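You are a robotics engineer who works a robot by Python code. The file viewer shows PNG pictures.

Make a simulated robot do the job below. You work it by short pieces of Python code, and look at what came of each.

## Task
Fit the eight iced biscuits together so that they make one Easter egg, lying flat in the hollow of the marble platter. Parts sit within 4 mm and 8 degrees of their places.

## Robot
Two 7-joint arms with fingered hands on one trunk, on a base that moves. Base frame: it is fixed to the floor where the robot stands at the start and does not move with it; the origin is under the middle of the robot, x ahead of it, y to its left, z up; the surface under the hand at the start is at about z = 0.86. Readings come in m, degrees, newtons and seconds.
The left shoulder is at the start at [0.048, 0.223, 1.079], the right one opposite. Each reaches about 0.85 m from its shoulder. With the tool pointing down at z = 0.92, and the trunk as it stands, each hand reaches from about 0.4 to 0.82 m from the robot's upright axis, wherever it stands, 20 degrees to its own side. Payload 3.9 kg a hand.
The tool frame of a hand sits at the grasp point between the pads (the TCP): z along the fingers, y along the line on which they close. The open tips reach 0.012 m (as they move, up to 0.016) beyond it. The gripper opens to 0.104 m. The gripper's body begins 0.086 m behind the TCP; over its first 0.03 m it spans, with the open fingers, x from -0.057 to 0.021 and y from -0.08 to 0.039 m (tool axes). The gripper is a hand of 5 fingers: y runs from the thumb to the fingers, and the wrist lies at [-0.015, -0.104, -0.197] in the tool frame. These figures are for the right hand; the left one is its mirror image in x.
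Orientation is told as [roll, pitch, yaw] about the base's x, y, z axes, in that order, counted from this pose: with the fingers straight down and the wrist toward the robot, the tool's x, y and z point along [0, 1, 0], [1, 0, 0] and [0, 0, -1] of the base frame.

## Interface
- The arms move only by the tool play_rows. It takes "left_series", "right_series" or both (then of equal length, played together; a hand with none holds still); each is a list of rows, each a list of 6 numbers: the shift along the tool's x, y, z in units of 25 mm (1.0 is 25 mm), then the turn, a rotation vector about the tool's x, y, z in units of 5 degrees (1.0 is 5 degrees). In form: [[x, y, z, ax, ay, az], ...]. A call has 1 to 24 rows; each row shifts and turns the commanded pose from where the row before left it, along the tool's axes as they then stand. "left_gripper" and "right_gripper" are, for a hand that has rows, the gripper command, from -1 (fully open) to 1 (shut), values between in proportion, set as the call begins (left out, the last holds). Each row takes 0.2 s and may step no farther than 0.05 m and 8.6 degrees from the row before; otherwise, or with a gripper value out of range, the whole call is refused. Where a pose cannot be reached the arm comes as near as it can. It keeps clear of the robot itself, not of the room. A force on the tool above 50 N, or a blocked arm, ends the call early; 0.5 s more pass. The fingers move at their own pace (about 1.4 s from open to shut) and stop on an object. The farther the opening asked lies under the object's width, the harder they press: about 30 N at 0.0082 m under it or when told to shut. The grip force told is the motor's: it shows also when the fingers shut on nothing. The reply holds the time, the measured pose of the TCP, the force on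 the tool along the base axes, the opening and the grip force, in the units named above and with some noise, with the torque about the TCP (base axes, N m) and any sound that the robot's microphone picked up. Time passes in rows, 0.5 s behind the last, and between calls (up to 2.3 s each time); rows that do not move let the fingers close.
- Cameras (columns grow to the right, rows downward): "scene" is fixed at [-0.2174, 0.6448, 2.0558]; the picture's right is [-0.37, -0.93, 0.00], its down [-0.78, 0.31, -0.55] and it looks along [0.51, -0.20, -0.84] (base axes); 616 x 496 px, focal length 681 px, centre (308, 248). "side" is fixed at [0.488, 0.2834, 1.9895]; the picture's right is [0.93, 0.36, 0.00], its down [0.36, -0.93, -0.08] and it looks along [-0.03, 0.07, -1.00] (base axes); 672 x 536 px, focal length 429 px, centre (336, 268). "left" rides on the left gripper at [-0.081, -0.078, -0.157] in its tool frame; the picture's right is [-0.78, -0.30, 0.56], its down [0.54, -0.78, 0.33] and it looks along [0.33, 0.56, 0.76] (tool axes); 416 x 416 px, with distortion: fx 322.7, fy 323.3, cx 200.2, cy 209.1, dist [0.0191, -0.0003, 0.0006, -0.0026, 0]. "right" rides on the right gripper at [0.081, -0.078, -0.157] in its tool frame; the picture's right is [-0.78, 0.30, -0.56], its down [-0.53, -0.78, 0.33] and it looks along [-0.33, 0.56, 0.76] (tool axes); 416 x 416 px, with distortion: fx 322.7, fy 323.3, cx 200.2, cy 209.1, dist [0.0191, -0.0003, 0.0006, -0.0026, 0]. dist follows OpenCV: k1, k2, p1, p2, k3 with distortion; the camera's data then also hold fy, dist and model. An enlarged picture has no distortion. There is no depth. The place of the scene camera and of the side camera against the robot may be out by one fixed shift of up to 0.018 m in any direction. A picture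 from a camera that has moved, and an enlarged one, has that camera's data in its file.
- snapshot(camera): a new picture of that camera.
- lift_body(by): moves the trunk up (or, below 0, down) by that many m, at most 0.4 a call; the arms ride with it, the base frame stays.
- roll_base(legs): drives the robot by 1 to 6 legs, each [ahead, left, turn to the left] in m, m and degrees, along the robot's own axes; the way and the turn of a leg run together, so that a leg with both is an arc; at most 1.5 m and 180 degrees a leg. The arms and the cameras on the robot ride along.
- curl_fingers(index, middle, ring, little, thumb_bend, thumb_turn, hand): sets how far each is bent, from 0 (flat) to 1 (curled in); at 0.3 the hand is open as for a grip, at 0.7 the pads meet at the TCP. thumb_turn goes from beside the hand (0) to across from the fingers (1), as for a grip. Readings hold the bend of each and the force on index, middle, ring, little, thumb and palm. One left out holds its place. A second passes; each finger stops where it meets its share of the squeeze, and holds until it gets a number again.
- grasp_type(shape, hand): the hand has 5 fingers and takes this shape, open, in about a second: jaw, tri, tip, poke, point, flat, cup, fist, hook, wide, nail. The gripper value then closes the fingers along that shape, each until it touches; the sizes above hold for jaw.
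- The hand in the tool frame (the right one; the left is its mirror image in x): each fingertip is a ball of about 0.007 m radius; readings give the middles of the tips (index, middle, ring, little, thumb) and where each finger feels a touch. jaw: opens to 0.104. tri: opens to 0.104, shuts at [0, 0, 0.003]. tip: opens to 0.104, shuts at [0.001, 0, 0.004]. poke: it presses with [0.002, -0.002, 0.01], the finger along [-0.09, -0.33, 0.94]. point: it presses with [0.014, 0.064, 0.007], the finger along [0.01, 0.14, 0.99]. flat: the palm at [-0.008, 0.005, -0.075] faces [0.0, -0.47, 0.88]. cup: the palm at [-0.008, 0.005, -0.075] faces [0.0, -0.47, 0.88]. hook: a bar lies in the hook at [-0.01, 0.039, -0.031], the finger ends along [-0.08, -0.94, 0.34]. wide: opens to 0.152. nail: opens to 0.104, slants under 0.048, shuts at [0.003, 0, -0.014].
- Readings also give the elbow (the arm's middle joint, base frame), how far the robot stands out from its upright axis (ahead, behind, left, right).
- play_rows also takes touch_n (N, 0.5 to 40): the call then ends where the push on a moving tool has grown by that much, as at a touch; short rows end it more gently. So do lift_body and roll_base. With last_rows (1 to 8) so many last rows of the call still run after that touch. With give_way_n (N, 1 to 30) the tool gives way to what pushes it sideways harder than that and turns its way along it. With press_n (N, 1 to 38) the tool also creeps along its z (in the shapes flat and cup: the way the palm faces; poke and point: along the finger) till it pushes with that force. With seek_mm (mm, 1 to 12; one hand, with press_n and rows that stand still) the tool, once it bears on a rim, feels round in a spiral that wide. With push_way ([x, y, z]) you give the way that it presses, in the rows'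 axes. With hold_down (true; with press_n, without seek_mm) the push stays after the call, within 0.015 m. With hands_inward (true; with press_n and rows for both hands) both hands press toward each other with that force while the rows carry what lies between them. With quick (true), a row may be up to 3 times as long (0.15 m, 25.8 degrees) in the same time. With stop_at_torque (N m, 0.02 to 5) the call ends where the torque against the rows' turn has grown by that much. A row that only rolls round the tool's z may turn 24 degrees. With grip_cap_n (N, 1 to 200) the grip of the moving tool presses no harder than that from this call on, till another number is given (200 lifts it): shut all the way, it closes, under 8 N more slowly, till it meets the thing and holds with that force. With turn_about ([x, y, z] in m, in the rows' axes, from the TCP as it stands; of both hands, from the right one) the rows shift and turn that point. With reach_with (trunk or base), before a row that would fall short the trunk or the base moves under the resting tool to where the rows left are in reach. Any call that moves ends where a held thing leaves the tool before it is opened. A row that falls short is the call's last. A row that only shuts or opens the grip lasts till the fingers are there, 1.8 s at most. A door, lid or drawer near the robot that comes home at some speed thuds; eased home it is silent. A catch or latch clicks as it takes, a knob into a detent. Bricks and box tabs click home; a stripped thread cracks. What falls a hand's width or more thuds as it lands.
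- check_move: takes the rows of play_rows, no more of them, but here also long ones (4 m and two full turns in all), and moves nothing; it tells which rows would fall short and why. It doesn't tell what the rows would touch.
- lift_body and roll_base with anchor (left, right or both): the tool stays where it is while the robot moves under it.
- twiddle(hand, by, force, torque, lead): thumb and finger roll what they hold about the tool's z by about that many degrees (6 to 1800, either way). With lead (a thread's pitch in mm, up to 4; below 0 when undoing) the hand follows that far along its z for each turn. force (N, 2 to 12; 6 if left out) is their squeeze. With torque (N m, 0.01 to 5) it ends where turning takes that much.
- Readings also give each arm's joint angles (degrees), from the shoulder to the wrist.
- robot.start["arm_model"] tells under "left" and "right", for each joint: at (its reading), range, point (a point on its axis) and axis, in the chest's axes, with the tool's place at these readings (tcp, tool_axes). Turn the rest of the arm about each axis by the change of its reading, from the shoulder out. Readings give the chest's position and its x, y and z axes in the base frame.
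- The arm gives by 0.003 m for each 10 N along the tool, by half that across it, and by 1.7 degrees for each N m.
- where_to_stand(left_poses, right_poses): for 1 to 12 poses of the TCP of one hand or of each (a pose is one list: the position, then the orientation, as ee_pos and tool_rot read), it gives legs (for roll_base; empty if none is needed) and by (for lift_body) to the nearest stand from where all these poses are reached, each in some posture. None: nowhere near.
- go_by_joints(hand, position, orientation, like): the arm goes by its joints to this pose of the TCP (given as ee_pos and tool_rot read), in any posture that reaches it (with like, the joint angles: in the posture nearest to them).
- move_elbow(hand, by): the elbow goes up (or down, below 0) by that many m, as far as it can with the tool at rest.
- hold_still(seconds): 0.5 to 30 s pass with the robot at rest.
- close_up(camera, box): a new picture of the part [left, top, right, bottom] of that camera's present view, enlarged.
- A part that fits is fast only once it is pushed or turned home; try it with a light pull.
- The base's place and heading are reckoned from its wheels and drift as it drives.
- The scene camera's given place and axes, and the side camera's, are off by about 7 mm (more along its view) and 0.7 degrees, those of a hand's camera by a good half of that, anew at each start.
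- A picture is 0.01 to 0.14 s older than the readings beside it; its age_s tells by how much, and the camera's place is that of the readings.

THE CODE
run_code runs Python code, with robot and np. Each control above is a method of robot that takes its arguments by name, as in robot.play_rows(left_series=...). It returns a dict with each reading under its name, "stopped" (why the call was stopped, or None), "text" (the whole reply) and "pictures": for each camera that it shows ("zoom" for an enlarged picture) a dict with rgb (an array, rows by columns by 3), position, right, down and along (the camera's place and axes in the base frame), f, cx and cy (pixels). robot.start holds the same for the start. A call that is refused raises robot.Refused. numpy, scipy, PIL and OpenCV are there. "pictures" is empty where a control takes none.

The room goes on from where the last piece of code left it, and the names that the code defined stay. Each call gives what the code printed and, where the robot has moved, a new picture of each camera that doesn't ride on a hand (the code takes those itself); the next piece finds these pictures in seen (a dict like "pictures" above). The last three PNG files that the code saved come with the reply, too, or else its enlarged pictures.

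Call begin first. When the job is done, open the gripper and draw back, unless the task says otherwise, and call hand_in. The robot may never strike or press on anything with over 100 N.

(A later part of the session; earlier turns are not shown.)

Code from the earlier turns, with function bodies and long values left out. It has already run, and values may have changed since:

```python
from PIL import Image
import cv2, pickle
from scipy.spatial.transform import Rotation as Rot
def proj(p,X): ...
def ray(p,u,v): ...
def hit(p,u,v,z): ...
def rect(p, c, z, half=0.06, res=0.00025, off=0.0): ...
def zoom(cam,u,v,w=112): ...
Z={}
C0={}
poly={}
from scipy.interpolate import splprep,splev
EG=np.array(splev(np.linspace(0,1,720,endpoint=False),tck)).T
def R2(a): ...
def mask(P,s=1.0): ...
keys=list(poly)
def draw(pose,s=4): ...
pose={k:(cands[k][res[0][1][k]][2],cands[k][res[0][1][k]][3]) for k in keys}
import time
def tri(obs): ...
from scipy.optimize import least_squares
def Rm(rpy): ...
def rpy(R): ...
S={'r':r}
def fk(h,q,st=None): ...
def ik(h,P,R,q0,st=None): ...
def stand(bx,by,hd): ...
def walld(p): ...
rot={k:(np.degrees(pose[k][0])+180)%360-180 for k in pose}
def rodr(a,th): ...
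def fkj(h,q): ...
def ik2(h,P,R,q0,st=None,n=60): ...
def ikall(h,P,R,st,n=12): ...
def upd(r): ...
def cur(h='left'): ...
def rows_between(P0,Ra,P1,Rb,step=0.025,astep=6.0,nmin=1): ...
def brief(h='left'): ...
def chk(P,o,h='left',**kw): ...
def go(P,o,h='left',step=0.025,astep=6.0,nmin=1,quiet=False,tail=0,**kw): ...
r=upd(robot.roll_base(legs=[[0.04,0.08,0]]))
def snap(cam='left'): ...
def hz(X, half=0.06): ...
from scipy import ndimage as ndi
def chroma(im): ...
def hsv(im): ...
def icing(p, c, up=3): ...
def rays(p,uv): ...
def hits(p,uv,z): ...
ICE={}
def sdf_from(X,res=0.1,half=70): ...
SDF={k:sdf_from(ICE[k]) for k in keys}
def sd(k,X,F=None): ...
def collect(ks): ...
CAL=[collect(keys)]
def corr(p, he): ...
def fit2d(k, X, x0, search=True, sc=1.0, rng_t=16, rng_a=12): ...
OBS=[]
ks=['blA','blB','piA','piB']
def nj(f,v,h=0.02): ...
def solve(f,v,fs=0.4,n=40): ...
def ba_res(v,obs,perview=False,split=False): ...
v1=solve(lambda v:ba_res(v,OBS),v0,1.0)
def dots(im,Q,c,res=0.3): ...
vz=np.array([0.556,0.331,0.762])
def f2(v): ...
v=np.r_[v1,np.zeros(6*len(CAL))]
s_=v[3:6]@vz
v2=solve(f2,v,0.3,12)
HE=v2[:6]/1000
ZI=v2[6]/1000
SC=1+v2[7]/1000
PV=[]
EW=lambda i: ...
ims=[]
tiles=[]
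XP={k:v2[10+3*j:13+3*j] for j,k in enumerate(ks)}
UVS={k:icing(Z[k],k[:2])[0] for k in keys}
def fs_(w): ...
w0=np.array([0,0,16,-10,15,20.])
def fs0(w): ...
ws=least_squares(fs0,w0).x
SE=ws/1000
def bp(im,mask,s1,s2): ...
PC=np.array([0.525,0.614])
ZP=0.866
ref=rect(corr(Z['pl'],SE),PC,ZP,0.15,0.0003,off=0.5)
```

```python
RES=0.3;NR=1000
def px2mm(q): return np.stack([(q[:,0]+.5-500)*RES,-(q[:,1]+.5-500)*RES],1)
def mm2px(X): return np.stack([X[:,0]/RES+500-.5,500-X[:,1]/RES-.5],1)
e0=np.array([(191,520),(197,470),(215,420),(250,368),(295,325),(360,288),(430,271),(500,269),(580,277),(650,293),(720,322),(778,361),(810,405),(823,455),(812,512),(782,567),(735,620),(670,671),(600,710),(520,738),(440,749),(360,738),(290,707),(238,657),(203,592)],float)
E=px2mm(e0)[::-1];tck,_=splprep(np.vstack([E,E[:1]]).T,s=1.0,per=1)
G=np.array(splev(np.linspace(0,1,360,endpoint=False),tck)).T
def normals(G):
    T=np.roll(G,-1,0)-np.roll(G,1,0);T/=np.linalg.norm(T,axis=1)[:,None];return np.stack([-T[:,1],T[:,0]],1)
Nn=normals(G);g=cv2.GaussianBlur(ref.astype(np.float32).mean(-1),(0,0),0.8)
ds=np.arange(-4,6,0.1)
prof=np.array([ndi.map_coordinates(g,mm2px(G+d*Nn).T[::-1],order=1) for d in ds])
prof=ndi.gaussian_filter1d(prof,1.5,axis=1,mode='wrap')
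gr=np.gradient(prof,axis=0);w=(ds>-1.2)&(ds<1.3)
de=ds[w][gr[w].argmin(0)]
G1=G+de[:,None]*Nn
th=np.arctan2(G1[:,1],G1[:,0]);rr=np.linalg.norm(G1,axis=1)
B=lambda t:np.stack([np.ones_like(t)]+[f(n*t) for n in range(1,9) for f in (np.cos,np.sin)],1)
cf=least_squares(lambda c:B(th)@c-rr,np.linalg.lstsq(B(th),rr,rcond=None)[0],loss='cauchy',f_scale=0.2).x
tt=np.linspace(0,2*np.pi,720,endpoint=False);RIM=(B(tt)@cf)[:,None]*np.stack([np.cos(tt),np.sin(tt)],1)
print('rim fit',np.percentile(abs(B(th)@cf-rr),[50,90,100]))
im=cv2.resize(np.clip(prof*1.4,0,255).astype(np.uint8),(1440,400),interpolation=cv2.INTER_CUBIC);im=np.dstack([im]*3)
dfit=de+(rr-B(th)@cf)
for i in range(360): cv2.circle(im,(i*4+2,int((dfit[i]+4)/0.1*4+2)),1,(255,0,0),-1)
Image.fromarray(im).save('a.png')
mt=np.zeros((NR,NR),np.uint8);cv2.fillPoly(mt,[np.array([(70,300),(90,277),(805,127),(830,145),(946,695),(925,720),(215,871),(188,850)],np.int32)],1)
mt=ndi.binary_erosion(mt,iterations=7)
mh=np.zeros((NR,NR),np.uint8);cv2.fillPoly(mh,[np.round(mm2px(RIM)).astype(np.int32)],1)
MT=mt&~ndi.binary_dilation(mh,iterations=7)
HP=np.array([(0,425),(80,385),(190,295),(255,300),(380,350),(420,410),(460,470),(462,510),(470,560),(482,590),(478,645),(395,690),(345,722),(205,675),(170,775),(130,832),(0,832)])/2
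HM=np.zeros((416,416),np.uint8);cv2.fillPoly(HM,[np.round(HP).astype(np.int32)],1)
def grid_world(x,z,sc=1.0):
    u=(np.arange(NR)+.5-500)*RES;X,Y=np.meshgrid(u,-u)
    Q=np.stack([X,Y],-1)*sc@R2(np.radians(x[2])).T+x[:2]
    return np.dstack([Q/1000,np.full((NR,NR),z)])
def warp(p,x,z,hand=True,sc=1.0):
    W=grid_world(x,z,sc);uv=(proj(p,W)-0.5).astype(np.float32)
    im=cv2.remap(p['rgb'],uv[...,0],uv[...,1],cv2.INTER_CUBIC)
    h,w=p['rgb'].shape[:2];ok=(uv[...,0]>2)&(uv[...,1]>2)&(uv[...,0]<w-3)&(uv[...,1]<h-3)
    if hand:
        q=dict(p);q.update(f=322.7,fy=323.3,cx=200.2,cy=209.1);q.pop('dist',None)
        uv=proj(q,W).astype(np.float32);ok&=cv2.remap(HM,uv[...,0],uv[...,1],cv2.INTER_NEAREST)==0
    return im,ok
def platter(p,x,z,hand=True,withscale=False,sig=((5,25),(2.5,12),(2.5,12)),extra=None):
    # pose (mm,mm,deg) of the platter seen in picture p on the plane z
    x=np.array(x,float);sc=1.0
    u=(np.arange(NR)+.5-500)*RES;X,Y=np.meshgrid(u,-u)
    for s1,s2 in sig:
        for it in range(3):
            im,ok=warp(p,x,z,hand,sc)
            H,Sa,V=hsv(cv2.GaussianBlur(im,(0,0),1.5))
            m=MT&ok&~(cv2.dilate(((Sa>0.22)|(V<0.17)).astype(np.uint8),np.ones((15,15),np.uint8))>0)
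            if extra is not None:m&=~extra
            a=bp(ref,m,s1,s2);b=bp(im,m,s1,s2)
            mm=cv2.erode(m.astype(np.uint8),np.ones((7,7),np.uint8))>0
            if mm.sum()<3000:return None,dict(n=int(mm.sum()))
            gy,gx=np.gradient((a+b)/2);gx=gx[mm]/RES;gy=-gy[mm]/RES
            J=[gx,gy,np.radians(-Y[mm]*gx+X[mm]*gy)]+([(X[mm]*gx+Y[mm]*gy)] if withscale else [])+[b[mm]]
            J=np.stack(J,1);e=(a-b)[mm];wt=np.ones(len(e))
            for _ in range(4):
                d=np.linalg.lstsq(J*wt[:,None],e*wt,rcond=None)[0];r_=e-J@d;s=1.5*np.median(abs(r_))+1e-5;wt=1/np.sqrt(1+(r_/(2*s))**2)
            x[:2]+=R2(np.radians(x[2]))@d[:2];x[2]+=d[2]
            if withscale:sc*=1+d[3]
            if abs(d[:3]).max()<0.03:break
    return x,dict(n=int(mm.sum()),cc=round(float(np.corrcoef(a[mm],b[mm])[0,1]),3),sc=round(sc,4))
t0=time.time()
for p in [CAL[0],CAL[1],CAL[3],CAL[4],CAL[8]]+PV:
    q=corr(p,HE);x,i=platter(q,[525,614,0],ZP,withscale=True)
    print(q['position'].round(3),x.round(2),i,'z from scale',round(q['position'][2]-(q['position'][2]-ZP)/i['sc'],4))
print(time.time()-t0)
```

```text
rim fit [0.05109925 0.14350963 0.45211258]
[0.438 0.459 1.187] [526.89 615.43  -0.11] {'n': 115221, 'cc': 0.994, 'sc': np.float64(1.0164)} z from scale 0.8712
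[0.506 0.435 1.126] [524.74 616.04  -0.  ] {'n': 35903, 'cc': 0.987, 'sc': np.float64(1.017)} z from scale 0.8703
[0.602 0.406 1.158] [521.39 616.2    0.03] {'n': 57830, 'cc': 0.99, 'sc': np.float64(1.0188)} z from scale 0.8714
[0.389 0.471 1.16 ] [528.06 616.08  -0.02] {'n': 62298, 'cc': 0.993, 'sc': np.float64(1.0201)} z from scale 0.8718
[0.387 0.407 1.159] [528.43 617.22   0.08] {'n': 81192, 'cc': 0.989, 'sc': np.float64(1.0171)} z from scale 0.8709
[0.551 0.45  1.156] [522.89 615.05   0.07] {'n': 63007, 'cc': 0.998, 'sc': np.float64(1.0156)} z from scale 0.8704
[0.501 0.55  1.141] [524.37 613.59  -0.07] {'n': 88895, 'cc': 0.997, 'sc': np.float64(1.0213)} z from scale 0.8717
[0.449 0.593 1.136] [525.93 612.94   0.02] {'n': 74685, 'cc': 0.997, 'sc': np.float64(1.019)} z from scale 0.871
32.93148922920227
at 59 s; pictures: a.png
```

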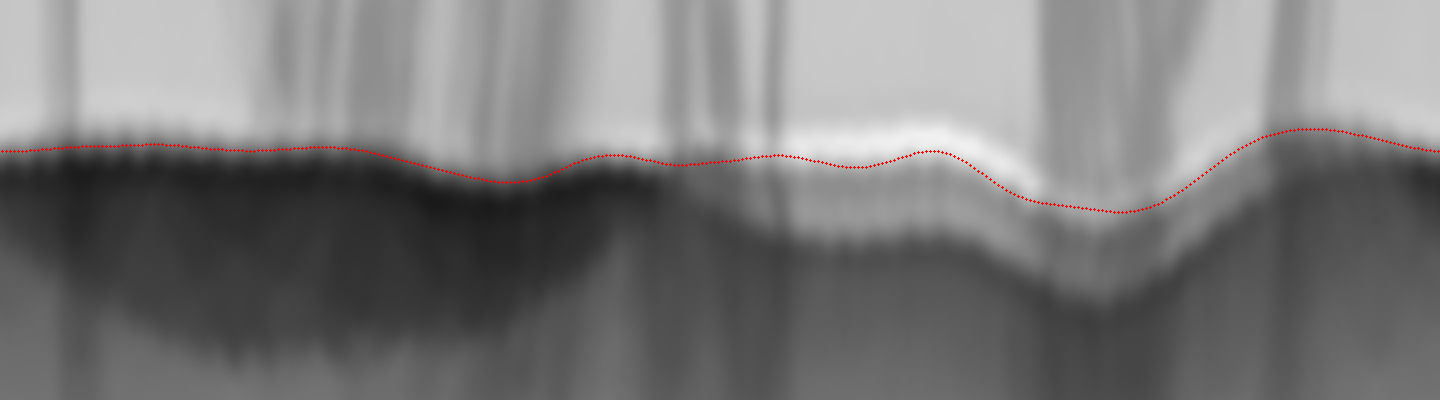

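```python
zc=corr(Z['pl'],SE);cp=zc['position']
ZPn=0.873;kk=(cp[2]-ZPn)/(cp[2]-ZP)
PC=cp[:2]+(PC-cp[:2])*kk;RIM=RIM*kk;ZP=ZPn
ref=rect(zc,PC,ZP,0.15,0.0003,off=0.5);print(PC,kk)
for p in [CAL[0],CAL[1],CAL[3],CAL[4],CAL[8]]+PV:
    q=corr(p,HE);x,i=platter(q,[*PC*1000,0],ZP,withscale=True,sig=((3,15),(2.5,12)))
    print(q['position'].round(3),x.round(2),i)
# models at true scale in the present base frame
OLD=dict(ICE);W0={}
for k in keys:
    X=hits(corr(Z[k],SE),UVS[k],ZI)[:,:2]*1000
    c=hits(corr(Z[k],SE),proj(Z[k],C0[k])[None],ZI)[0,:2]*1000
    W0[k]=np.array([*c,0.]);ICE[k]=X-c
    P=np.c_[poly[k]/1000+C0[k][:2],np.full(len(poly[k]),0.87)]
    poly[k]=hits(corr(Z[k],SE),proj(Z[k],P),ZI)[:,:2]*1000-c
    SDF[k]=sdf_from(ICE[k])
    print(k,c.round(1),'outline offset',np.median(sd(k,(poly[k]+np.roll(poly[k],1,0))/2)).round(2))
FR=sdf_from(RIM,half=110)
def tf(x,X): return X@R2(np.radians(x[2])).T+x[:2]
def itf(x,X): return (X-x[:2])@R2(np.radians(x[2]))
L0={k:np.r_[R2(np.radians(-0.95))@pose[k][1]*0.985+[4,0],rot[k]] for k in keys}
def layout(L,g0=4.3,r0=3.5):
    for rnd in range(4):
        prs=[]
        for a in keys:
            Xa=tf(L[a],ICE[a][::3])
            D=np.stack([sd(b,itf(L[b],Xa)) if b!=a else -sd(None,Xa,FR) for b in keys],1)
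            j=D.argmin(1);Ds=np.sort(D,1)
            for bi,b in enumerate(keys):
                s=(j==bi)&(Ds[:,1]>Ds[:,0]+2)
                if s.sum():prs.append((a,b,ICE[a][::3][s]))
        def f(v):
            Lx={k:v[3*i:3*i+3] for i,k in enumerate(keys)}
            return np.concatenate([sd(b,itf(Lx[b],tf(Lx[a],X)))-v[24] if a!=b else -sd(None,tf(Lx[a],X),FR)-v[25] for a,b,X in prs])
        v=solve(f,np.r_[np.concatenate([L[k] for k in keys]),g0,r0],[2,1,.3,.2][rnd],30)
        L={k:v[3*i:3*i+3] for i,k in enumerate(keys)};g0,r0=v[24:]
        print('gap',g0,'rim',r0,'res',np.percentile(abs(f(v)),[50,90]))
    return L
L=layout(L0)
for k in keys:print(k,L[k].round(2))
EG=RIM
Image.fromarray(draw({k:(np.radians(L[k][2]),L[k][:2]) for k in keys})).save('a.png')
```

```text
[0.52477934 0.61186372] 0.9936680359015511
[0.438 0.459 1.187] [524.94 612.01  -0.11] {'n': 114794, 'cc': 0.994, 'sc': np.float64(1.0006)}
[0.506 0.435 1.126] [524.24 611.16   0.  ] {'n': 36251, 'cc': 0.986, 'sc': np.float64(0.9958)}
[0.602 0.406 1.158] [523.31 611.15   0.03] {'n': 57638, 'cc': 0.99, 'sc': np.float64(1.0008)}
[0.389 0.471 1.16 ] [524.76 612.63  -0.02] {'n': 61850, 'cc': 0.993, 'sc': np.float64(1.0022)}
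[0.387 0.407 1.159] [525.05 612.2    0.08] {'n': 82878, 'cc': 0.988, 'sc': np.float64(0.9991)}
[0.551 0.45  1.156] [523.56 611.05   0.07] {'n': 62980, 'cc': 0.998, 'sc': np.float64(0.9974)}
[0.501 0.55  1.141] [523.79 611.98  -0.07] {'n': 86994, 'cc': 0.997, 'sc': np.float64(1.0016)}
[0.449 0.593 1.136] [523.94 612.43   0.02] {'n': 73729, 'cc': 0.997, 'sc': np.float64(0.9989)}
puA [366.7 777.3] outline offset 1.39
blA [422.3 430.5] outline offset 1.62
blB [636.5 458.2] outline offset 1.79
piA [827.  452.8] outline offset 1.19
piB [664.8 330.5] outline offset 1.64
yeA [474.7 181.9] outline offset 1.41
puB [474.8  63.2] outline offset 1.44
yeB [698.9 -55.2] outline offset 1.03
gap 4.045209560010742 rim 2.950673389100447 res [0.1172227 0.3505114]
gap 4.059191547090469 rim 2.8948221618687806 res [0.10813817 0.3256456 ]
gap 4.0765464878225695 rim 2.8345590281197253 res [0.09639723 0.32665929]
gap 4.074892399001153 rim 2.8272496357051753 res [0.09378791 0.33394735]
puA [-55.84 -33.84 -66.62]
blA [ 26.16 -23.32 -27.23]
blB [ 11.46  41.3  -65.46]
piA [ 59.37  38.12 -92.31]
piB [ 67.1  -10.54 -30.36]
yeA [ -11.17  -41.95 -125.77]
puB [-70.85  15.27 -95.98]
yeB [ -26.42   22.72 -132.47]
at 59 s; pictures: a.png
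```

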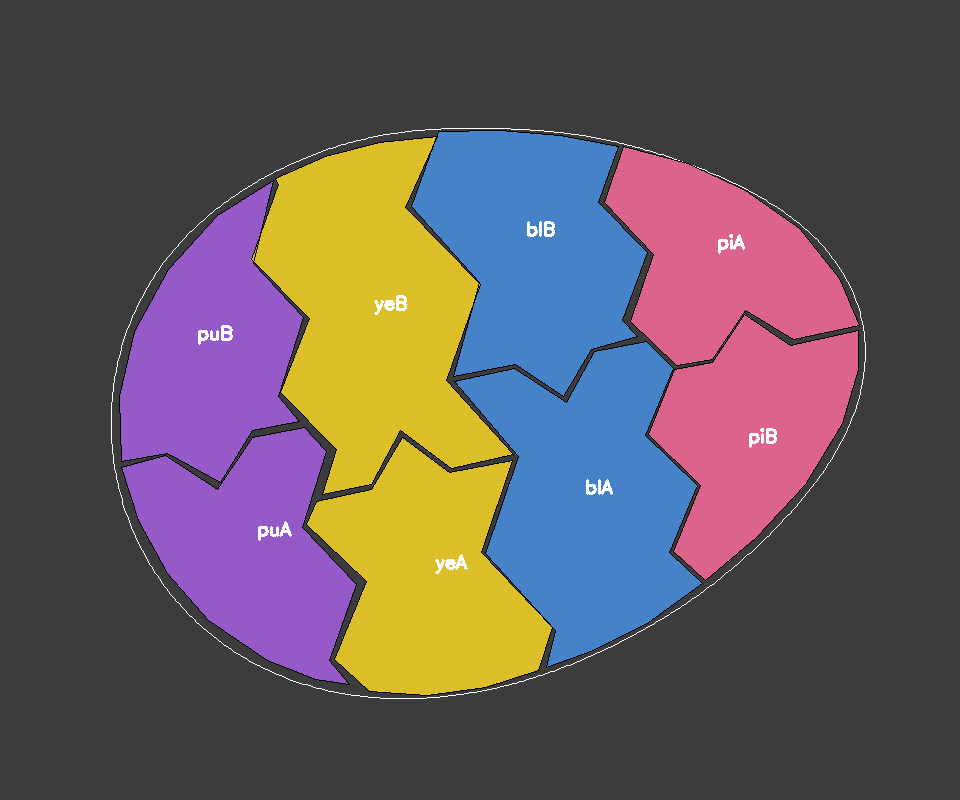

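```python
def knob_pts(p,c,z):
    im=rect(p,c/1000,z,0.04,0.0002,off=0.5);H,Sa,V=hsv(cv2.GaussianBlur(im,(0,0),1))
    m=(Sa<0.22)&(V>0.2);m=ndi.binary_opening(m,structure=cv2.getStructuringElement(cv2.MORPH_ELLIPSE,(31,31)))
    lab,n=ndi.label(m)
    if lab[200,200]==0:return None
    cs,_=cv2.findContours((lab==lab[200,200]).astype(np.uint8),cv2.RETR_EXTERNAL,cv2.CHAIN_APPROX_NONE)
    q=cs[0][:,0].astype(float);return np.stack([(q[:,0]+.5-200)*.2,-(q[:,1]+.5-200)*.2],1)+c
def knob_res(X,cam,z,c,h,r):
    t=np.linspace(0,h,30);s=(cam[2]-z)/(cam[2]-z-t/1000)
    C=cam[:2]*1000+(c-cam[:2]*1000)*s[:,None]
    return (np.linalg.norm(X[:,None]-C[None],axis=2)-r*s[None]).min(1)
for o in OBS:
    if o['k'][:2]!='bl':continue
    p=corr(corr(o['p'],HE),v2[22+6*o['i']:28+6*o['i']]/1000);X=knob_pts(p,XP[o['k']][:2],ZI)
    if X is None:continue
    s=least_squares(lambda v:knob_res(X,p['position'],ZI,v[:2],v[2],v[3]),[*XP[o['k']][:2],15,6.5],loss='cauchy',f_scale=0.3)
    print(o['i'],o['k'],(s.x-[*W0[o['k']][:2],0,0]).round(2),np.median(abs(s.fun)).round(2))
```

```text
0 blB [-0.47  0.62 11.7   6.38] 0.1
1 blB [-0.49  0.68 11.39  6.4 ] 0.11
2 blB [-0.45  0.55 11.62  6.42] 0.08
3 blB [-1.06  0.86 11.33  6.45] 0.06
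4 blB [-0.21  0.62 11.92  6.38] 0.08
5 blA [ 3.56 -1.56 10.43  6.46] 0.06
6 blA [ 3.45 -1.13 10.83  6.46] 0.08
6 blB [-0.1   0.68 12.44  6.28] 0.09
7 blA [ 2.9  -1.02 11.82  6.42] 0.07
7 blB [-0.28  0.93 12.21  6.36] 0.11
8 blA [ 3.15 -1.07  8.34  6.6 ] 0.07
8 blB [-0.24  0.67 11.88  6.34] 0.08
9 blB [-0.68  0.88 10.94  6.48] 0.06
10 blB [-0.57  0.78 11.41  6.46] 0.09
11 blB [-0.98  1.01 11.7   6.4 ] 0.07
12 blB [-1.23  0.94 11.88  6.39] 0.06
at 59 s; pictures: none, as the robot has not moved
```

```python
KN={}
for k in keys:
    p=corr(Z[k],SE);X=knob_pts(p,W0[k][:2],ZI)
    s=least_squares(lambda v:knob_res(X,p['position'],ZI,v[:2],11.8,v[2]),[*W0[k][:2],6.5],loss='cauchy',f_scale=0.3)
    KN[k]=s.x[:2]-W0[k][:2];print(k,KN[k].round(2),s.x[2].round(2),np.median(abs(s.fun)).round(2),'layout',tf(L[k],KN[k][None])[0].round(1))
def tipsw():
    P,R=cur();return P+np.array(S['r']['left_fingertips'])[[0,1,4]]@R.T
go([0.55,0.62,0.92],[0,0,10],left_gripper=0.75,tail=3)
go([0.55,0.62,0.892],[0,0,10],step=0.01)
r=go([0.55,0.62,0.868],[0,0,10],step=0.001,touch_n=2.5)
print(tipsw().round(4),r['left_finger forces'])
upd(robot.hold_still(seconds=1));print(S['r']['left_mean force'],S['r']['left_finger forces'],tipsw().round(4))
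go([0.55,0.62,0.91],[0,0,10],step=0.01)
```

```text
puA [ 2.81 -4.5 ] 6.48 0.06 layout [-58.8 -38.2]
blA [ 2.66 -1.23] 6.43 0.05 layout [ 28.  -25.6]
blB [-0.93  0.77] 6.37 0.08 layout [11.8 42.5]
piA [2.82 0.3 ] 6.31 0.07 layout [59.6 35.3]
piB [-0.1   2.99] 6.24 0.09 layout [68.5 -7.9]
Traceback (most recent call last):
  File "code24", line 5, in <module>
    s=least_squares(lambda v:knob_res(X,p['position'],ZI,v[:2],11.8,v[2]),[*W0[k][:2],6.5],loss='cauchy',f_scale=0.3)
  File "code24", line 5, in <lambda>
    s=least_squares(lambda v:knob_res(X,p['position'],ZI,v[:2],11.8,v[2]),[*W0[k][:2],6.5],loss='cauchy',f_scale=0.3)
                             ~~~~~~~~^^^^^^^^^^^^^^^^^^^^^^^^^^^^^^^^^^^^
  File "code23", line 12, in knob_res
    return (np.linalg.norm(X[:,None]-C[None],axis=2)-r*s[None]).min(1)
                           ~^^^^^^^^
TypeError: 'NoneType' object is not subscriptable
at 59 s; pictures: none, as the robot has not moved
```

```python
def knob_pts(p,c,z):
    im=rect(p,c/1000,z,0.04,0.0002,off=0.5);H,Sa,V=hsv(cv2.GaussianBlur(im,(0,0),1))
    m=(Sa<0.25)&(V>0.2);m=ndi.binary_opening(m,structure=cv2.getStructuringElement(cv2.MORPH_ELLIPSE,(31,31)))
    lab,n=ndi.label(m);w=lab[170:230,170:230];w=w[w>0]
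    if len(w)==0:return None
    cs,_=cv2.findContours((lab==np.bincount(w).argmax()).astype(np.uint8),cv2.RETR_EXTERNAL,cv2.CHAIN_APPROX_NONE)
    q=cs[0][:,0].astype(float);return np.stack([(q[:,0]+.5-200)*.2,-(q[:,1]+.5-200)*.2],1)+c
def centroid(P):
    c=P[:,0]*np.roll(P[:,1],-1)-P[:,1]*np.roll(P[:,0],-1);return ((P+np.roll(P,-1,0))*c[:,None]).sum(0)/3/c.sum()
for k in keys:
    p=corr(Z[k],SE);X=knob_pts(p,W0[k][:2],ZI)
    if X is None:print(k,'none',centroid(poly[k]));Image.fromarray(rect(p,W0[k][:2]/1000,ZI,0.04,0.0002)).save('a.png');continue
    s=least_squares(lambda v:knob_res(X,p['position'],ZI,v[:2],11.8,v[2]),[*X.mean(0),6.5],loss='cauchy',f_scale=0.3)
    KN[k]=s.x[:2]-W0[k][:2];print(k,KN[k].round(2),s.x[2].round(2),np.median(abs(s.fun)).round(2),'centroid',centroid(poly[k]).round(1),'layout',tf(L[k],KN[k][None])[0].round(1))
def tipsw():
    P,R=cur();return P+np.array(S['r']['left_fingertips'])[[0,1,4]]@R.T
go([0.55,0.62,0.92],[0,0,10],left_gripper=0.75,tail=3)
go([0.55,0.62,0.892],[0,0,10],step=0.01)
r=go([0.55,0.62,0.868],[0,0,10],step=0.001,touch_n=2.5)
print(tipsw().round(4),r['left_finger forces'])
upd(robot.hold_still(seconds=1));print(S['r']['left_mean force'],S['r']['left_finger forces'],tipsw().round(4))
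go([0.55,0.62,0.91],[0,0,10],step=0.01)
```

```text
puA [ 2.81 -4.52] 6.54 0.06 centroid [ 2.4 -2.7] layout [-58.9 -38.2]
blA [ 2.68 -1.25] 6.47 0.05 centroid [ 1.4 -0.6] layout [ 28.  -25.7]
blB [-0.9   0.78] 6.43 0.08 centroid [ 3.6 -0. ] layout [11.8 42.4]
piA [2.83 0.31] 6.4 0.06 centroid [3.1 0.3] layout [59.6 35.3]
piB [-0.11  3.01] 6.32 0.06 centroid [-0.6  2.4] layout [68.5 -7.9]
yeA [6.6  2.82] 6.04 0.08 centroid [3.5 0.6] layout [-12.7 -49. ]
puB [2.13 2.63] 6.46 0.05 centroid [2.5 3.5] layout [-68.5  12.9]
yeB [-0.54 -0.34] 5.94 0.15 centroid [ 0.8 -0.1] layout [-26.3  23.4]
pos [0.5491, 0.6205, 0.9211] rot [-0.2, -0.2, 9.7] F [0.6, 1.0, 0.0] w 0.0128 gf 0.1 q [-25.8, 100.4, 31.3, 89.3, 87.9, -51.9, 18.3] elb [0.1389, 0.6244, 1.1283] stop None
pos [0.5496, 0.6198, 0.8911] rot [0.0, 0.3, 10.1] F [-0.6, -0.2, -0.2] w 0.0128 gf 0.0 q [-29.2, 101.0, 29.4, 89.6, 86.6, -47.3, 20.7] elb [0.1462, 0.6222, 1.1265] stop None
pos [0.5507, 0.6199, 0.8876] rot [0.4, 0.0, 10.2] F [-0.7, 0.2, 0.9] w 0.0139 gf 0.1 q [-29.5, 101.0, 29.1, 89.7, 85.9, -46.5, 21.1] elb [0.1462, 0.6222, 1.1265] stop stopped in row 7 (left hand): the force on the tool changed by as much as was asked; the commanded pose now lies on the row's line, as far along as the tool got
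[[0.5657 0.6143 0.8824]
 [0.5616 0.6312 0.8834]
 [0.5364 0.6176 0.8848]] [0.0, 0.0, 0.0, 0.1, 0.2, 0.1]
[0.1, -0.05, 0.47] [0.1, 0.1, 0.1, 0.0, 0.2, 0.0] [[0.5657 0.6144 0.8824]
 [0.5615 0.6314 0.8834]
 [0.5364 0.6177 0.8848]]
pos [0.5508, 0.6207, 0.913] rot [-0.1, 0.3, 10.2] F [-0.3, 0.1, 0.2] w 0.014 gf 0.1 q [-26.7, 101.0, 30.0, 89.2, 87.7, -50.3, 19.5] elb [0.1449, 0.6217, 1.128] stop None
at 65 s; pictures: scene, side
```

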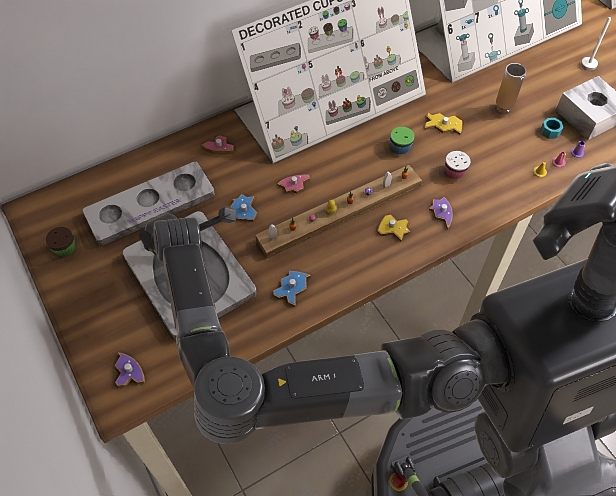

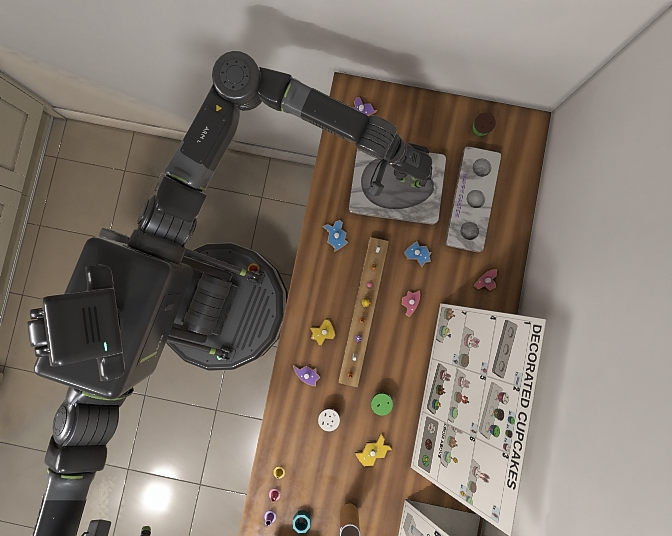

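```python
def touch(xy,yaw,z0,z1,n=3.5):
    go([*xy,z0],[0,0,yaw],step=0.01,quiet=True)
    r=go([*xy,z1],[0,0,yaw],step=0.001,touch_n=n,quiet=True)
    upd(robot.hold_still(seconds=1));print(S['r']['left_ee_pos'],S['r']['left_mean force'],S['r']['left_finger forces'],'tips z',tipsw()[:,2].round(4))
touch([0.55,0.62],10,0.896,0.876)
go([0.55,0.62,0.91],[0,0,10],step=0.01,quiet=True)
go([0.595,0.553,0.91],[0,0,10],step=0.01,quiet=True)
touch([0.595,0.553],10,0.902,0.880)
ph=snap();
go([0.595,0.553,0.94],[0,0,10],step=0.01)
Image.fromarray(ph['rgb']).resize((832,832)).save('a.png')
```

```text
pos [0.5503, 0.6193, 0.8885] rot [0.0, -0.4, 9.7] F [0.0, -1.0, 0.7] w 0.0131 gf 0.1 q [-28.9, 100.6, 28.6, 89.8, 86.3, -46.1, 20.3] elb [0.142, 0.6257, 1.128] stop stopped in row 9 (left hand): the force on the tool changed by as much as was asked; the commanded pose now lies on the row's line, as far along as the tool got
[0.5492, 0.62, 0.8892] [0.04, 0.46, 1.52] [0.0, 0.1, 0.0, 0.1, 2.0, 0.0] tips z [0.8842 0.885  0.8866]
pos [0.5948, 0.5537, 0.8942] rot [-0.1, -0.1, 10.5] F [-0.6, -0.3, 2.0] w 0.0108 gf 0.1 q [-36.5, 114.4, 29.7, 90.8, 86.4, -40.9, 35.7] elb [0.202, 0.5975, 1.1728] stop stopped in row 13 (left hand): the force on the tool changed by as much as was asked; the commanded pose now lies on the row's line, as far along as the tool got
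[0.5945, 0.5534, 0.8952] [-0.33, 0.0, 1.01] [0.5, 0.0, 0.0, 0.1, 0.0, 0.0] tips z [0.8901 0.8909 0.892 ]
pos [0.5953, 0.5536, 0.9374] rot [0.3, -0.3, 9.9] F [0.4, 0.3, 0.0] w 0.014 gf 0.1 q [-31.4, 114.6, 30.9, 90.2, 90.0, -46.4, 31.7] elb [0.1933, 0.5966, 1.1839] stop None
at 79 s; pictures: scene, side, a.png
```

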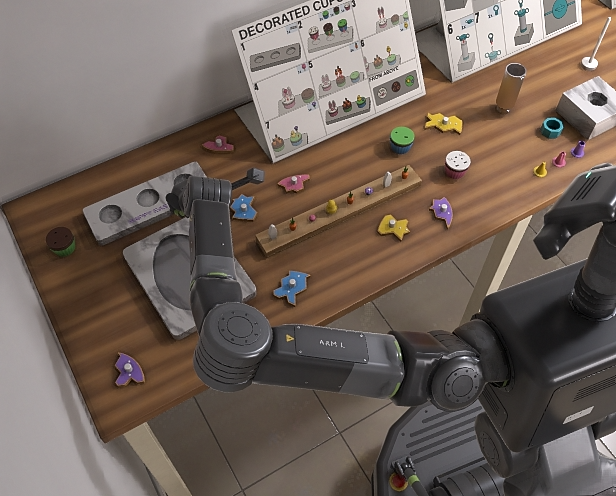

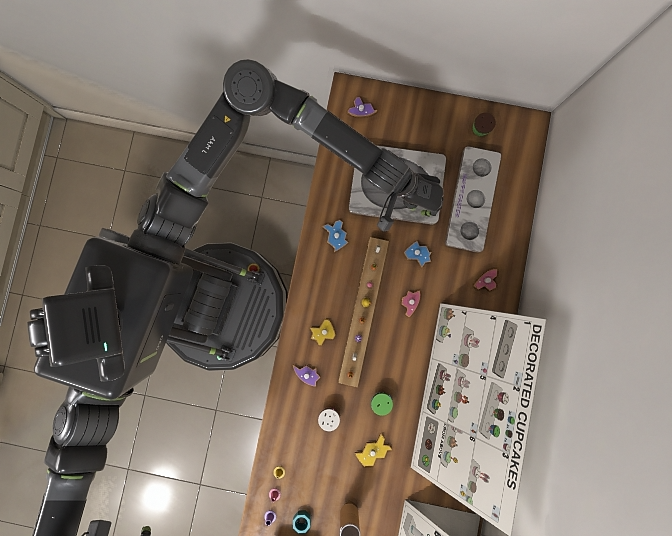

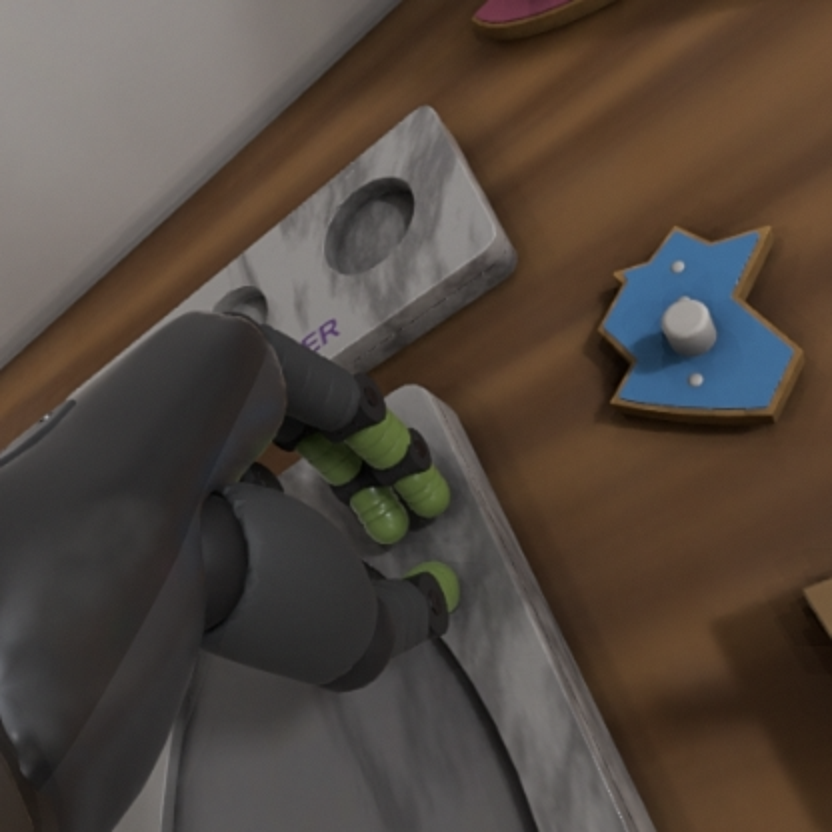

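```python
def err(P,o):
    p,R=cur();return ((p-P)*1000).round(1),np.degrees(Rot.from_matrix(R@Rm(o).T).as_rotvec()).round(1)
P=np.array([0.56,0.60,0.93]);o=[0,0,10]
for i in range(6):
    go(P,o,quiet=True,tail=2);print('go',*err(P,o))
for i in range(3):
    upd(robot.play_rows(left_series=[[0]*6]*3));print('zero',*err(P,o))
for i in range(6):
    upd(robot.play_rows(left_series=[[0,0.3/25,0,0,0,0],[0]*6]));print('step .3',*err(P,o))
for i in range(5):
    upd(robot.play_rows(left_series=[[0,0,2/25,0,0,0],[0]*6]));print('down 2',*err(P,o))
```

```text
go [ 0.  -1.7  1.3] [-0.3 -0.2 -0.1]
go [-0.6  0.7  1.5] [-0.   0.6 -0. ]
go [ 0.1  1.3 -1.6] [ 0.3 -0.1 -0.1]
go [-0.8 -0.4  1.1] [-0.2  0.1  0.1]
go [ 1.  -1.3  0.1] [-0.2  0.1  0. ]
go [ 0.9 -0.1 -0.4] [ 0.2 -0.2 -0.1]
zero [ 0.9 -0.1 -0.5] [ 0.2 -0.2  0. ]
zero [ 0.9 -0.1 -0.5] [ 0.2 -0.2 -0.1]
zero [ 0.9 -0.1 -0.5] [ 0.2 -0.2 -0.1]
step .3 [-0.7  1.9 -1.4] [ 0.2 -0.2  0. ]
step .3 [-0.6  1.9 -1.3] [ 0.2 -0.2 -0.1]
step .3 [ 0.3  0.3 -0.7] [ 0.2 -0.2  0. ]
step .3 [ 0.6  0.8 -0.7] [ 0.2 -0.2  0. ]
step .3 [ 1.5  0.5 -0.6] [ 0.2 -0.2 -0.1]
step .3 [1.3 0.5 0.3] [ 0.2 -0.1 -0.1]
down 2 [ 2.5  0.  -2.6] [ 0.2 -0.2  0. ]
down 2 [ 1.3  1.1 -4.3] [ 0.2 -0.2 -0.1]
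down 2 [ 1.8  0.9 -5.8] [ 0.2 -0.1  0. ]
down 2 [ 2.1  0.1 -9.4] [ 0.2 -0.2  0. ]
down 2 [ 2.1  2.6 -8.8] [ 0.2 -0.2 -0.1]
at 92 s; pictures: scene, side
```

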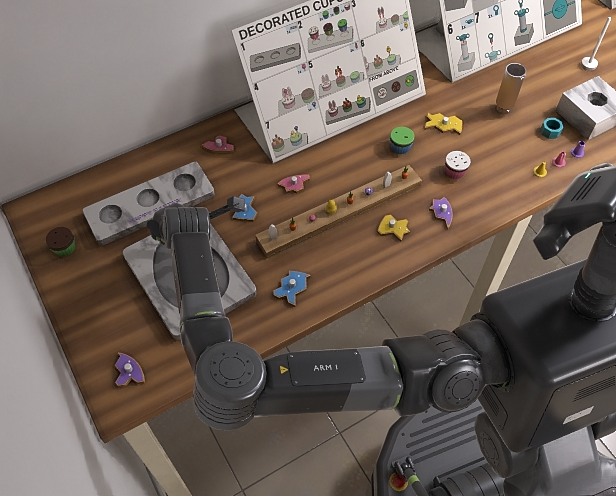

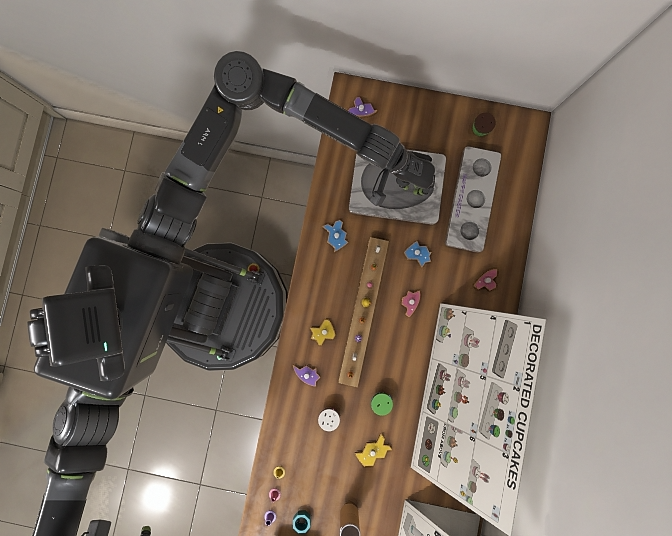

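```python
P=np.array([0.55,0.61,0.91])
for i in range(3):
    go(P,o,quiet=True,tail=2,step=0.01);a=err(P,o)
    r=upd(robot.play_rows(left_series=[[0]*6]*8,press_n=2));print('before',*a,'after press',*err(P,o),r['left_ft_force'],r['stopped'])
print(r['text'][:600])
go(P,o,quiet=True,tail=2,step=0.01);print('go',*err(P,o))
for i in range(5):
    upd(robot.play_rows(left_series=[[0,0.04/25,0,0,0,0]]*10+[[0]*6]));print('10 x .04',*err(P,o))
```

```text
before [-0.6 -0.7 -2.1] [ 0.2 -0.2 -0.1] after press [ 1.  -0.4 -9.3] [ 0.2 -0.2 -0.1] [-0.6, 0.0, -0.3] None
before [ 0.8 -0.1  0.7] [-0.3  0.   0. ] after press [-1.9 -1.8 -4.2] [-0.2  0.1 -0.1] [0.1, -0.1, -0.6] None
before [ 1.   0.5 -1.2] [-0.2  0.1  0. ] after press [ 2.3  1.2 -8. ] [-0.2  0.1  0. ] [-0.3, -0.1, 0.8] None
time_s: 100.1
left_ee_pos: [0.5523, 0.6112, 0.902]
left_tool_rot: [-0.2, 0.1, 10.0]
left_ft_force: [-0.3, -0.1, 0.8]
left_mean force: [-0.03, -0.07, 0.15]
left_ft_torque: [0.01, 0.02, 0.0]
left_width: 0.014
left_gripper_force: 0.0
left_shape: tri
left_bend: [0.65, 0.65, 0.95, 0.96, 0.64, 1.0]
left_finger forces: [0.0, 0.1, 0.1, 0.0, 0.0, 0.0]
left_fingertips: [[-0.0082, 0.0138, 0.0051], [0.0092, 0.0127, 0.0043], [0.0251, -0.0066, -0.0546], [0.0363, -0.0084, -0.0623], [-0.0001, -0.0139, 0.0032]]
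left_joint angles: [-25.6, 102.2, 26.5, 90.8, 87.3, -47.7, 22.0]
left_elbow: [0.1457, 0.619, 1.1336]
go [-2.4 -0.4 -0.9] [ 0.2 -0.1  0.5]
10 x .04 [-2.3 -0.4 -0.9] [ 0.2 -0.1  0.4]
10 x .04 [-2.3 -0.4 -0.9] [ 0.2 -0.1  0.4]
10 x .04 [-2.3 -0.4 -0.9] [ 0.2 -0.1  0.4]
10 x .04 [-2.3 -0.4 -0.9] [ 0.2 -0.1  0.4]
10 x .04 [-2.3 -0.4 -0.9] [ 0.2 -0.1  0.4]
at 112 s; pictures: scene, side
```

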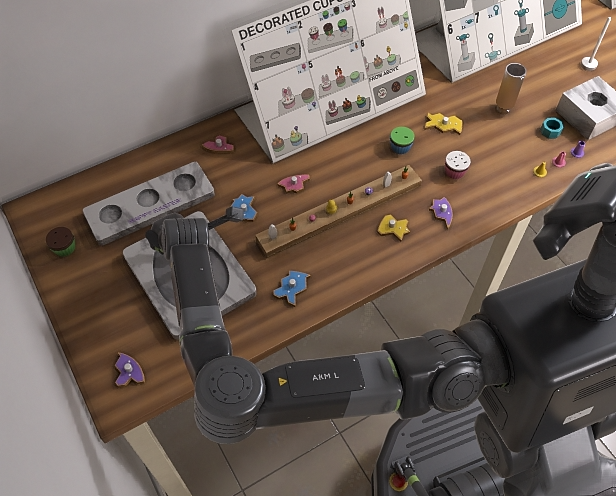

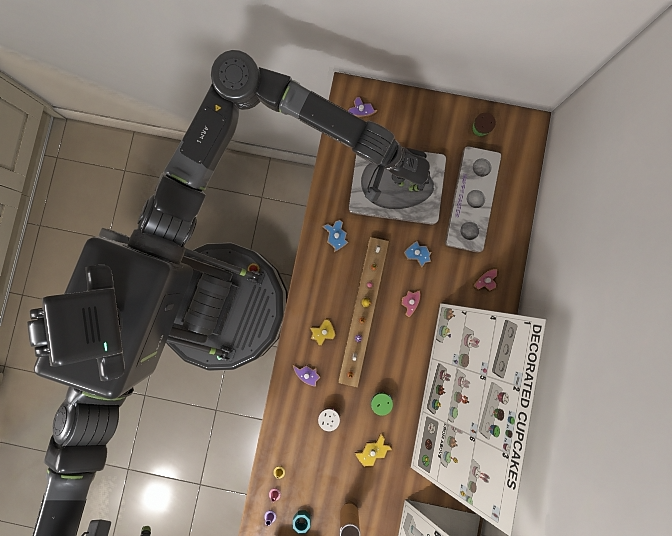

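```python
# camera in the tool frame (nominal), from the stored views
def camR(p):
    U,_,Vt=np.linalg.svd(np.stack([p['right'],p['down'],p['along']],1));return U@Vt
Rtc=Rot.from_matrix([c['R'].T@camR(c) for c in CAL+PV]).mean().as_matrix()
ttc=np.mean([c['R'].T@(c['position']-c['P']) for c in CAL+PV],0);print(ttc)
def toolof(p):
    R=camR(p)@Rtc.T;return p['position']-R@ttc,R
CM={}
def cm_reset():
    P,R=cur();CM.update(P=P,R=R,v=np.ones(3),vr=1.0)
cm_reset()
def mv(P=None,o=None,step=0.025,astep=6.0,nmin=1,tail=1,quiet=True,R=None,**kw):
    P=CM['P'].copy() if P is None else np.array(P,float)
    Rb=R if R is not None else (CM['R'] if o is None else Rm(o))
    turn=np.degrees(np.linalg.norm(Rot.from_matrix(CM['R'].T@Rb).as_rotvec()));dist=np.linalg.norm(P-CM['P'])
    if turn<0.12:Rb=CM['R']
    rows=rows_between(CM['P'],CM['R'],P,Rb,step,astep,nmin)+[[0.]*6]*tail
    d=(P-CM['P'])/max(dist,1e-9)
    for i in range(0,len(rows),24):
        r=upd(robot.play_rows(left_series=rows[i:i+24],**kw))
        if r['stopped']:break
    p,Rme=cur()
    CM['P']=P;CM['R']=Rb;CM['v']=CM['v']+0.01+(dist/0.3)**2
    if r['stopped']:
        CM['P']=P+d*((p-P)@d);CM['v']=CM['v']+d*d*5
    if 'press_n' in kw: CM['P'][2]=p[2];CM['v'][2]=5
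    e=p-CM['P']
    if np.linalg.norm(e)>0.005 or np.degrees(np.linalg.norm(Rot.from_matrix(Rme@Rb.T).as_rotvec()))>2:
        print('off target',e.round(4));cm_reset();quiet=False
    else:
        if dist>2e-4:
            K=CM['v']/(CM['v']+1);CM['P']=CM['P']+K*e;CM['v']=CM['v']*(1-K)
        if turn>=0.12:
            CM['vr']+=0.03;K=CM['vr']/(CM['vr']+1);CM['R']=Rot.from_rotvec(K*Rot.from_matrix(Rme@Rb.T).as_rotvec()).as_matrix()@Rb;CM['vr']*=1-K
    if not quiet or (r['stopped'] and 'touch_n' not in kw):brief()
    return r
def path_ok(wps):
    P0,Ra=CM['P'],CM['R'];rows=[]
    for P,o in wps:
        rows+=rows_between(P0,Ra,np.array(P,float),Rm(o),0.1,25);P0,Ra=np.array(P,float),Rm(o)
    t=robot.check_move(left_series=rows)['text'];ok=t.startswith('every')
    if not ok:print(t)
    return ok
DZ=0.0095   # robot z minus camera z
def overlay(p,k,x,z,half=0.06):
    im=rect(p,x[:2]/1000,z,half,0.0003,off=0.5).copy()
    dots(im,tf(x,ICE[k])-x[:2],(0,255,0));a=np.linspace(0,6.28,60)
    dots(im,tf(x,KN[k]+6.5*np.stack([np.cos(a),np.sin(a)],1))-x[:2],(255,0,0));return im
WP={k:W0[k].copy() for k in keys}
def locate(k,z=None,rng_t=10,rng_a=9,save='a.png'):
    z=ZI if z is None else z
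    p=corr(hz([*WP[k][:2]/1000,z],0.065),HE);uv,m=icing(p,k[:2]);X=hits(p,uv,z)[:,:2]*1000
    X=X[sd(k,itf(WP[k],X))<rng_t+6]
    x,e=fit2d(k,X,WP[k],rng_t=rng_t,rng_a=rng_a)
    print(k,'at',x.round(2),'moved',(x-WP[k]).round(2),'n',len(X),'res',np.percentile(abs(e),[50,90]).round(2))
    WP[k]=x
    if save:Image.fromarray(np.hstack([p['rgb'][:400],overlay(p,k,x,z)])).save(save)
    return x
def knobw(k): return tf(WP[k],KN[k][None])[0]/1000
k='piB';c=knobw(k)
if path_ok([([0.56,0.58,0.99],[0,0,10]),([*c,0.99],[0,0,5]),([*c,0.883],[0,0,5])]):
    mv([0.56,0.58,0.99],[0,0,10],left_gripper=0.45);mv([*c,0.99],[0,0,5]);mv([*c,0.93],quiet=False);locate(k)
```

```text
[-0.0806177  -0.07823466 -0.15773219]
pos [0.6645, 0.334, 0.9313] rot [-0.1, -0.1, 4.9] F [1.1, -0.2, -0.1] w 0.0291 gf 0.1 q [-48.1, 141.3, 45.5, 89.9, 84.9, -46.3, 58.9] elb [0.3159, 0.4957, 1.2174] stop None
piB at [665.44 330.95  -0.02] moved [ 0.66  0.46 -0.02] n 444 res [0.06 0.15]
at 117 s; pictures: scene, side, a.png
```

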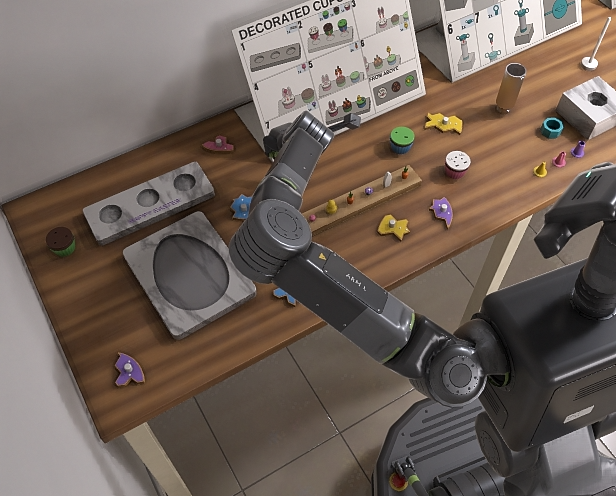

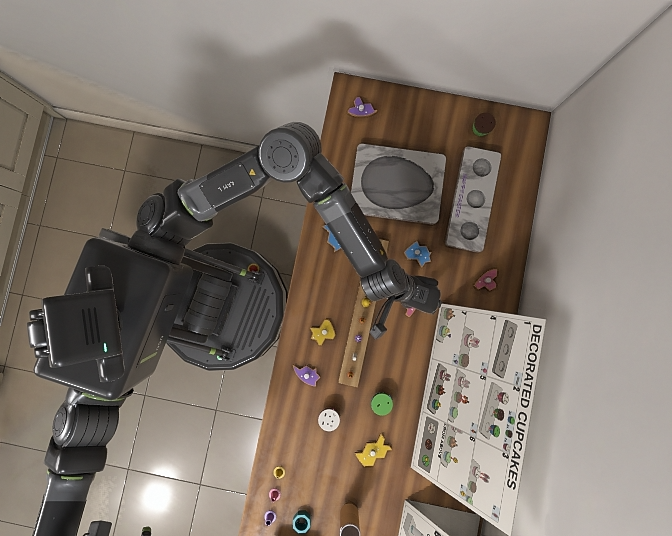

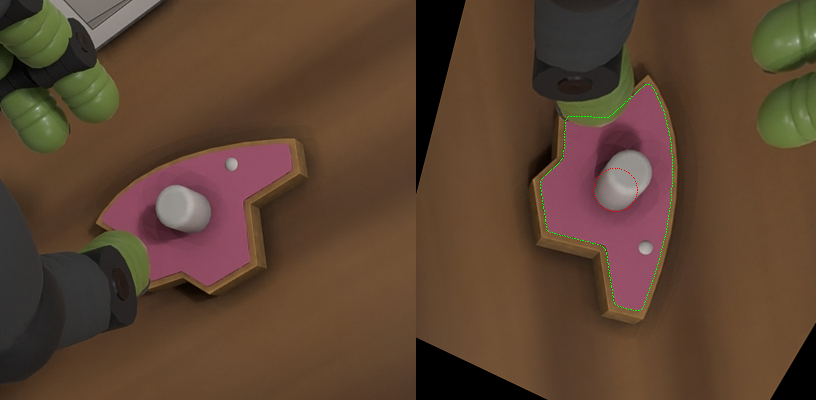

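```python
c=knobw(k)-0.0012*CM['R'][:2,1]
mv([*c,0.896],step=0.012)
r=mv([*c,0.8835],step=0.003,touch_n=3,quiet=False);print(r['left_finger forces'])
r=upd(robot.play_rows(left_series=[[0]*6]*6,left_gripper=1.0,grip_cap_n=8));brief();print(r['left_finger forces'],r['left_fingertips'],r['left_mean force'])
locate(k,rng_t=4)
Image.fromarray(hz([*c,0.87],0.03)['rgb']).resize((832,832)).save('b.png')
```

```text
pos [0.6645, 0.3347, 0.8839] rot [-0.1, 0.0, 5.0] F [0.1, 0.4, 0.0] w 0.0291 gf 0.0 q [-52.5, 142.0, 43.2, 90.5, 78.5, -41.9, 65.0] elb [0.3241, 0.4925, 1.2029] stop None
[0.0, 0.0, 0.1, 0.0, 0.1, 0.0]
pos [0.6645, 0.3347, 0.8842] rot [0.0, -0.1, 4.9] F [-0.4, -0.4, 0.5] w 0.0025 gf 7.9 q [-52.4, 142.0, 43.2, 90.6, 78.5, -41.9, 65.0] elb [0.3241, 0.4925, 1.2029] stop None
[4.6, 4.9, 0.0, 0.0, 7.0, 0.1] [[-0.0093, 0.0068, 0.0057], [0.0086, 0.0075, 0.0041], [0.0249, -0.0033, -0.066], [0.0372, -0.0055, -0.0711], [0.0007, -0.0124, 0.0027]] [0.09, 0.18, 0.28]
piB at [664.22 333.24   3.57] moved [-1.22  2.29  3.59] n 313 res [0.06 7.94]
at 123 s; pictures: scene, side, a.png, b.png
```

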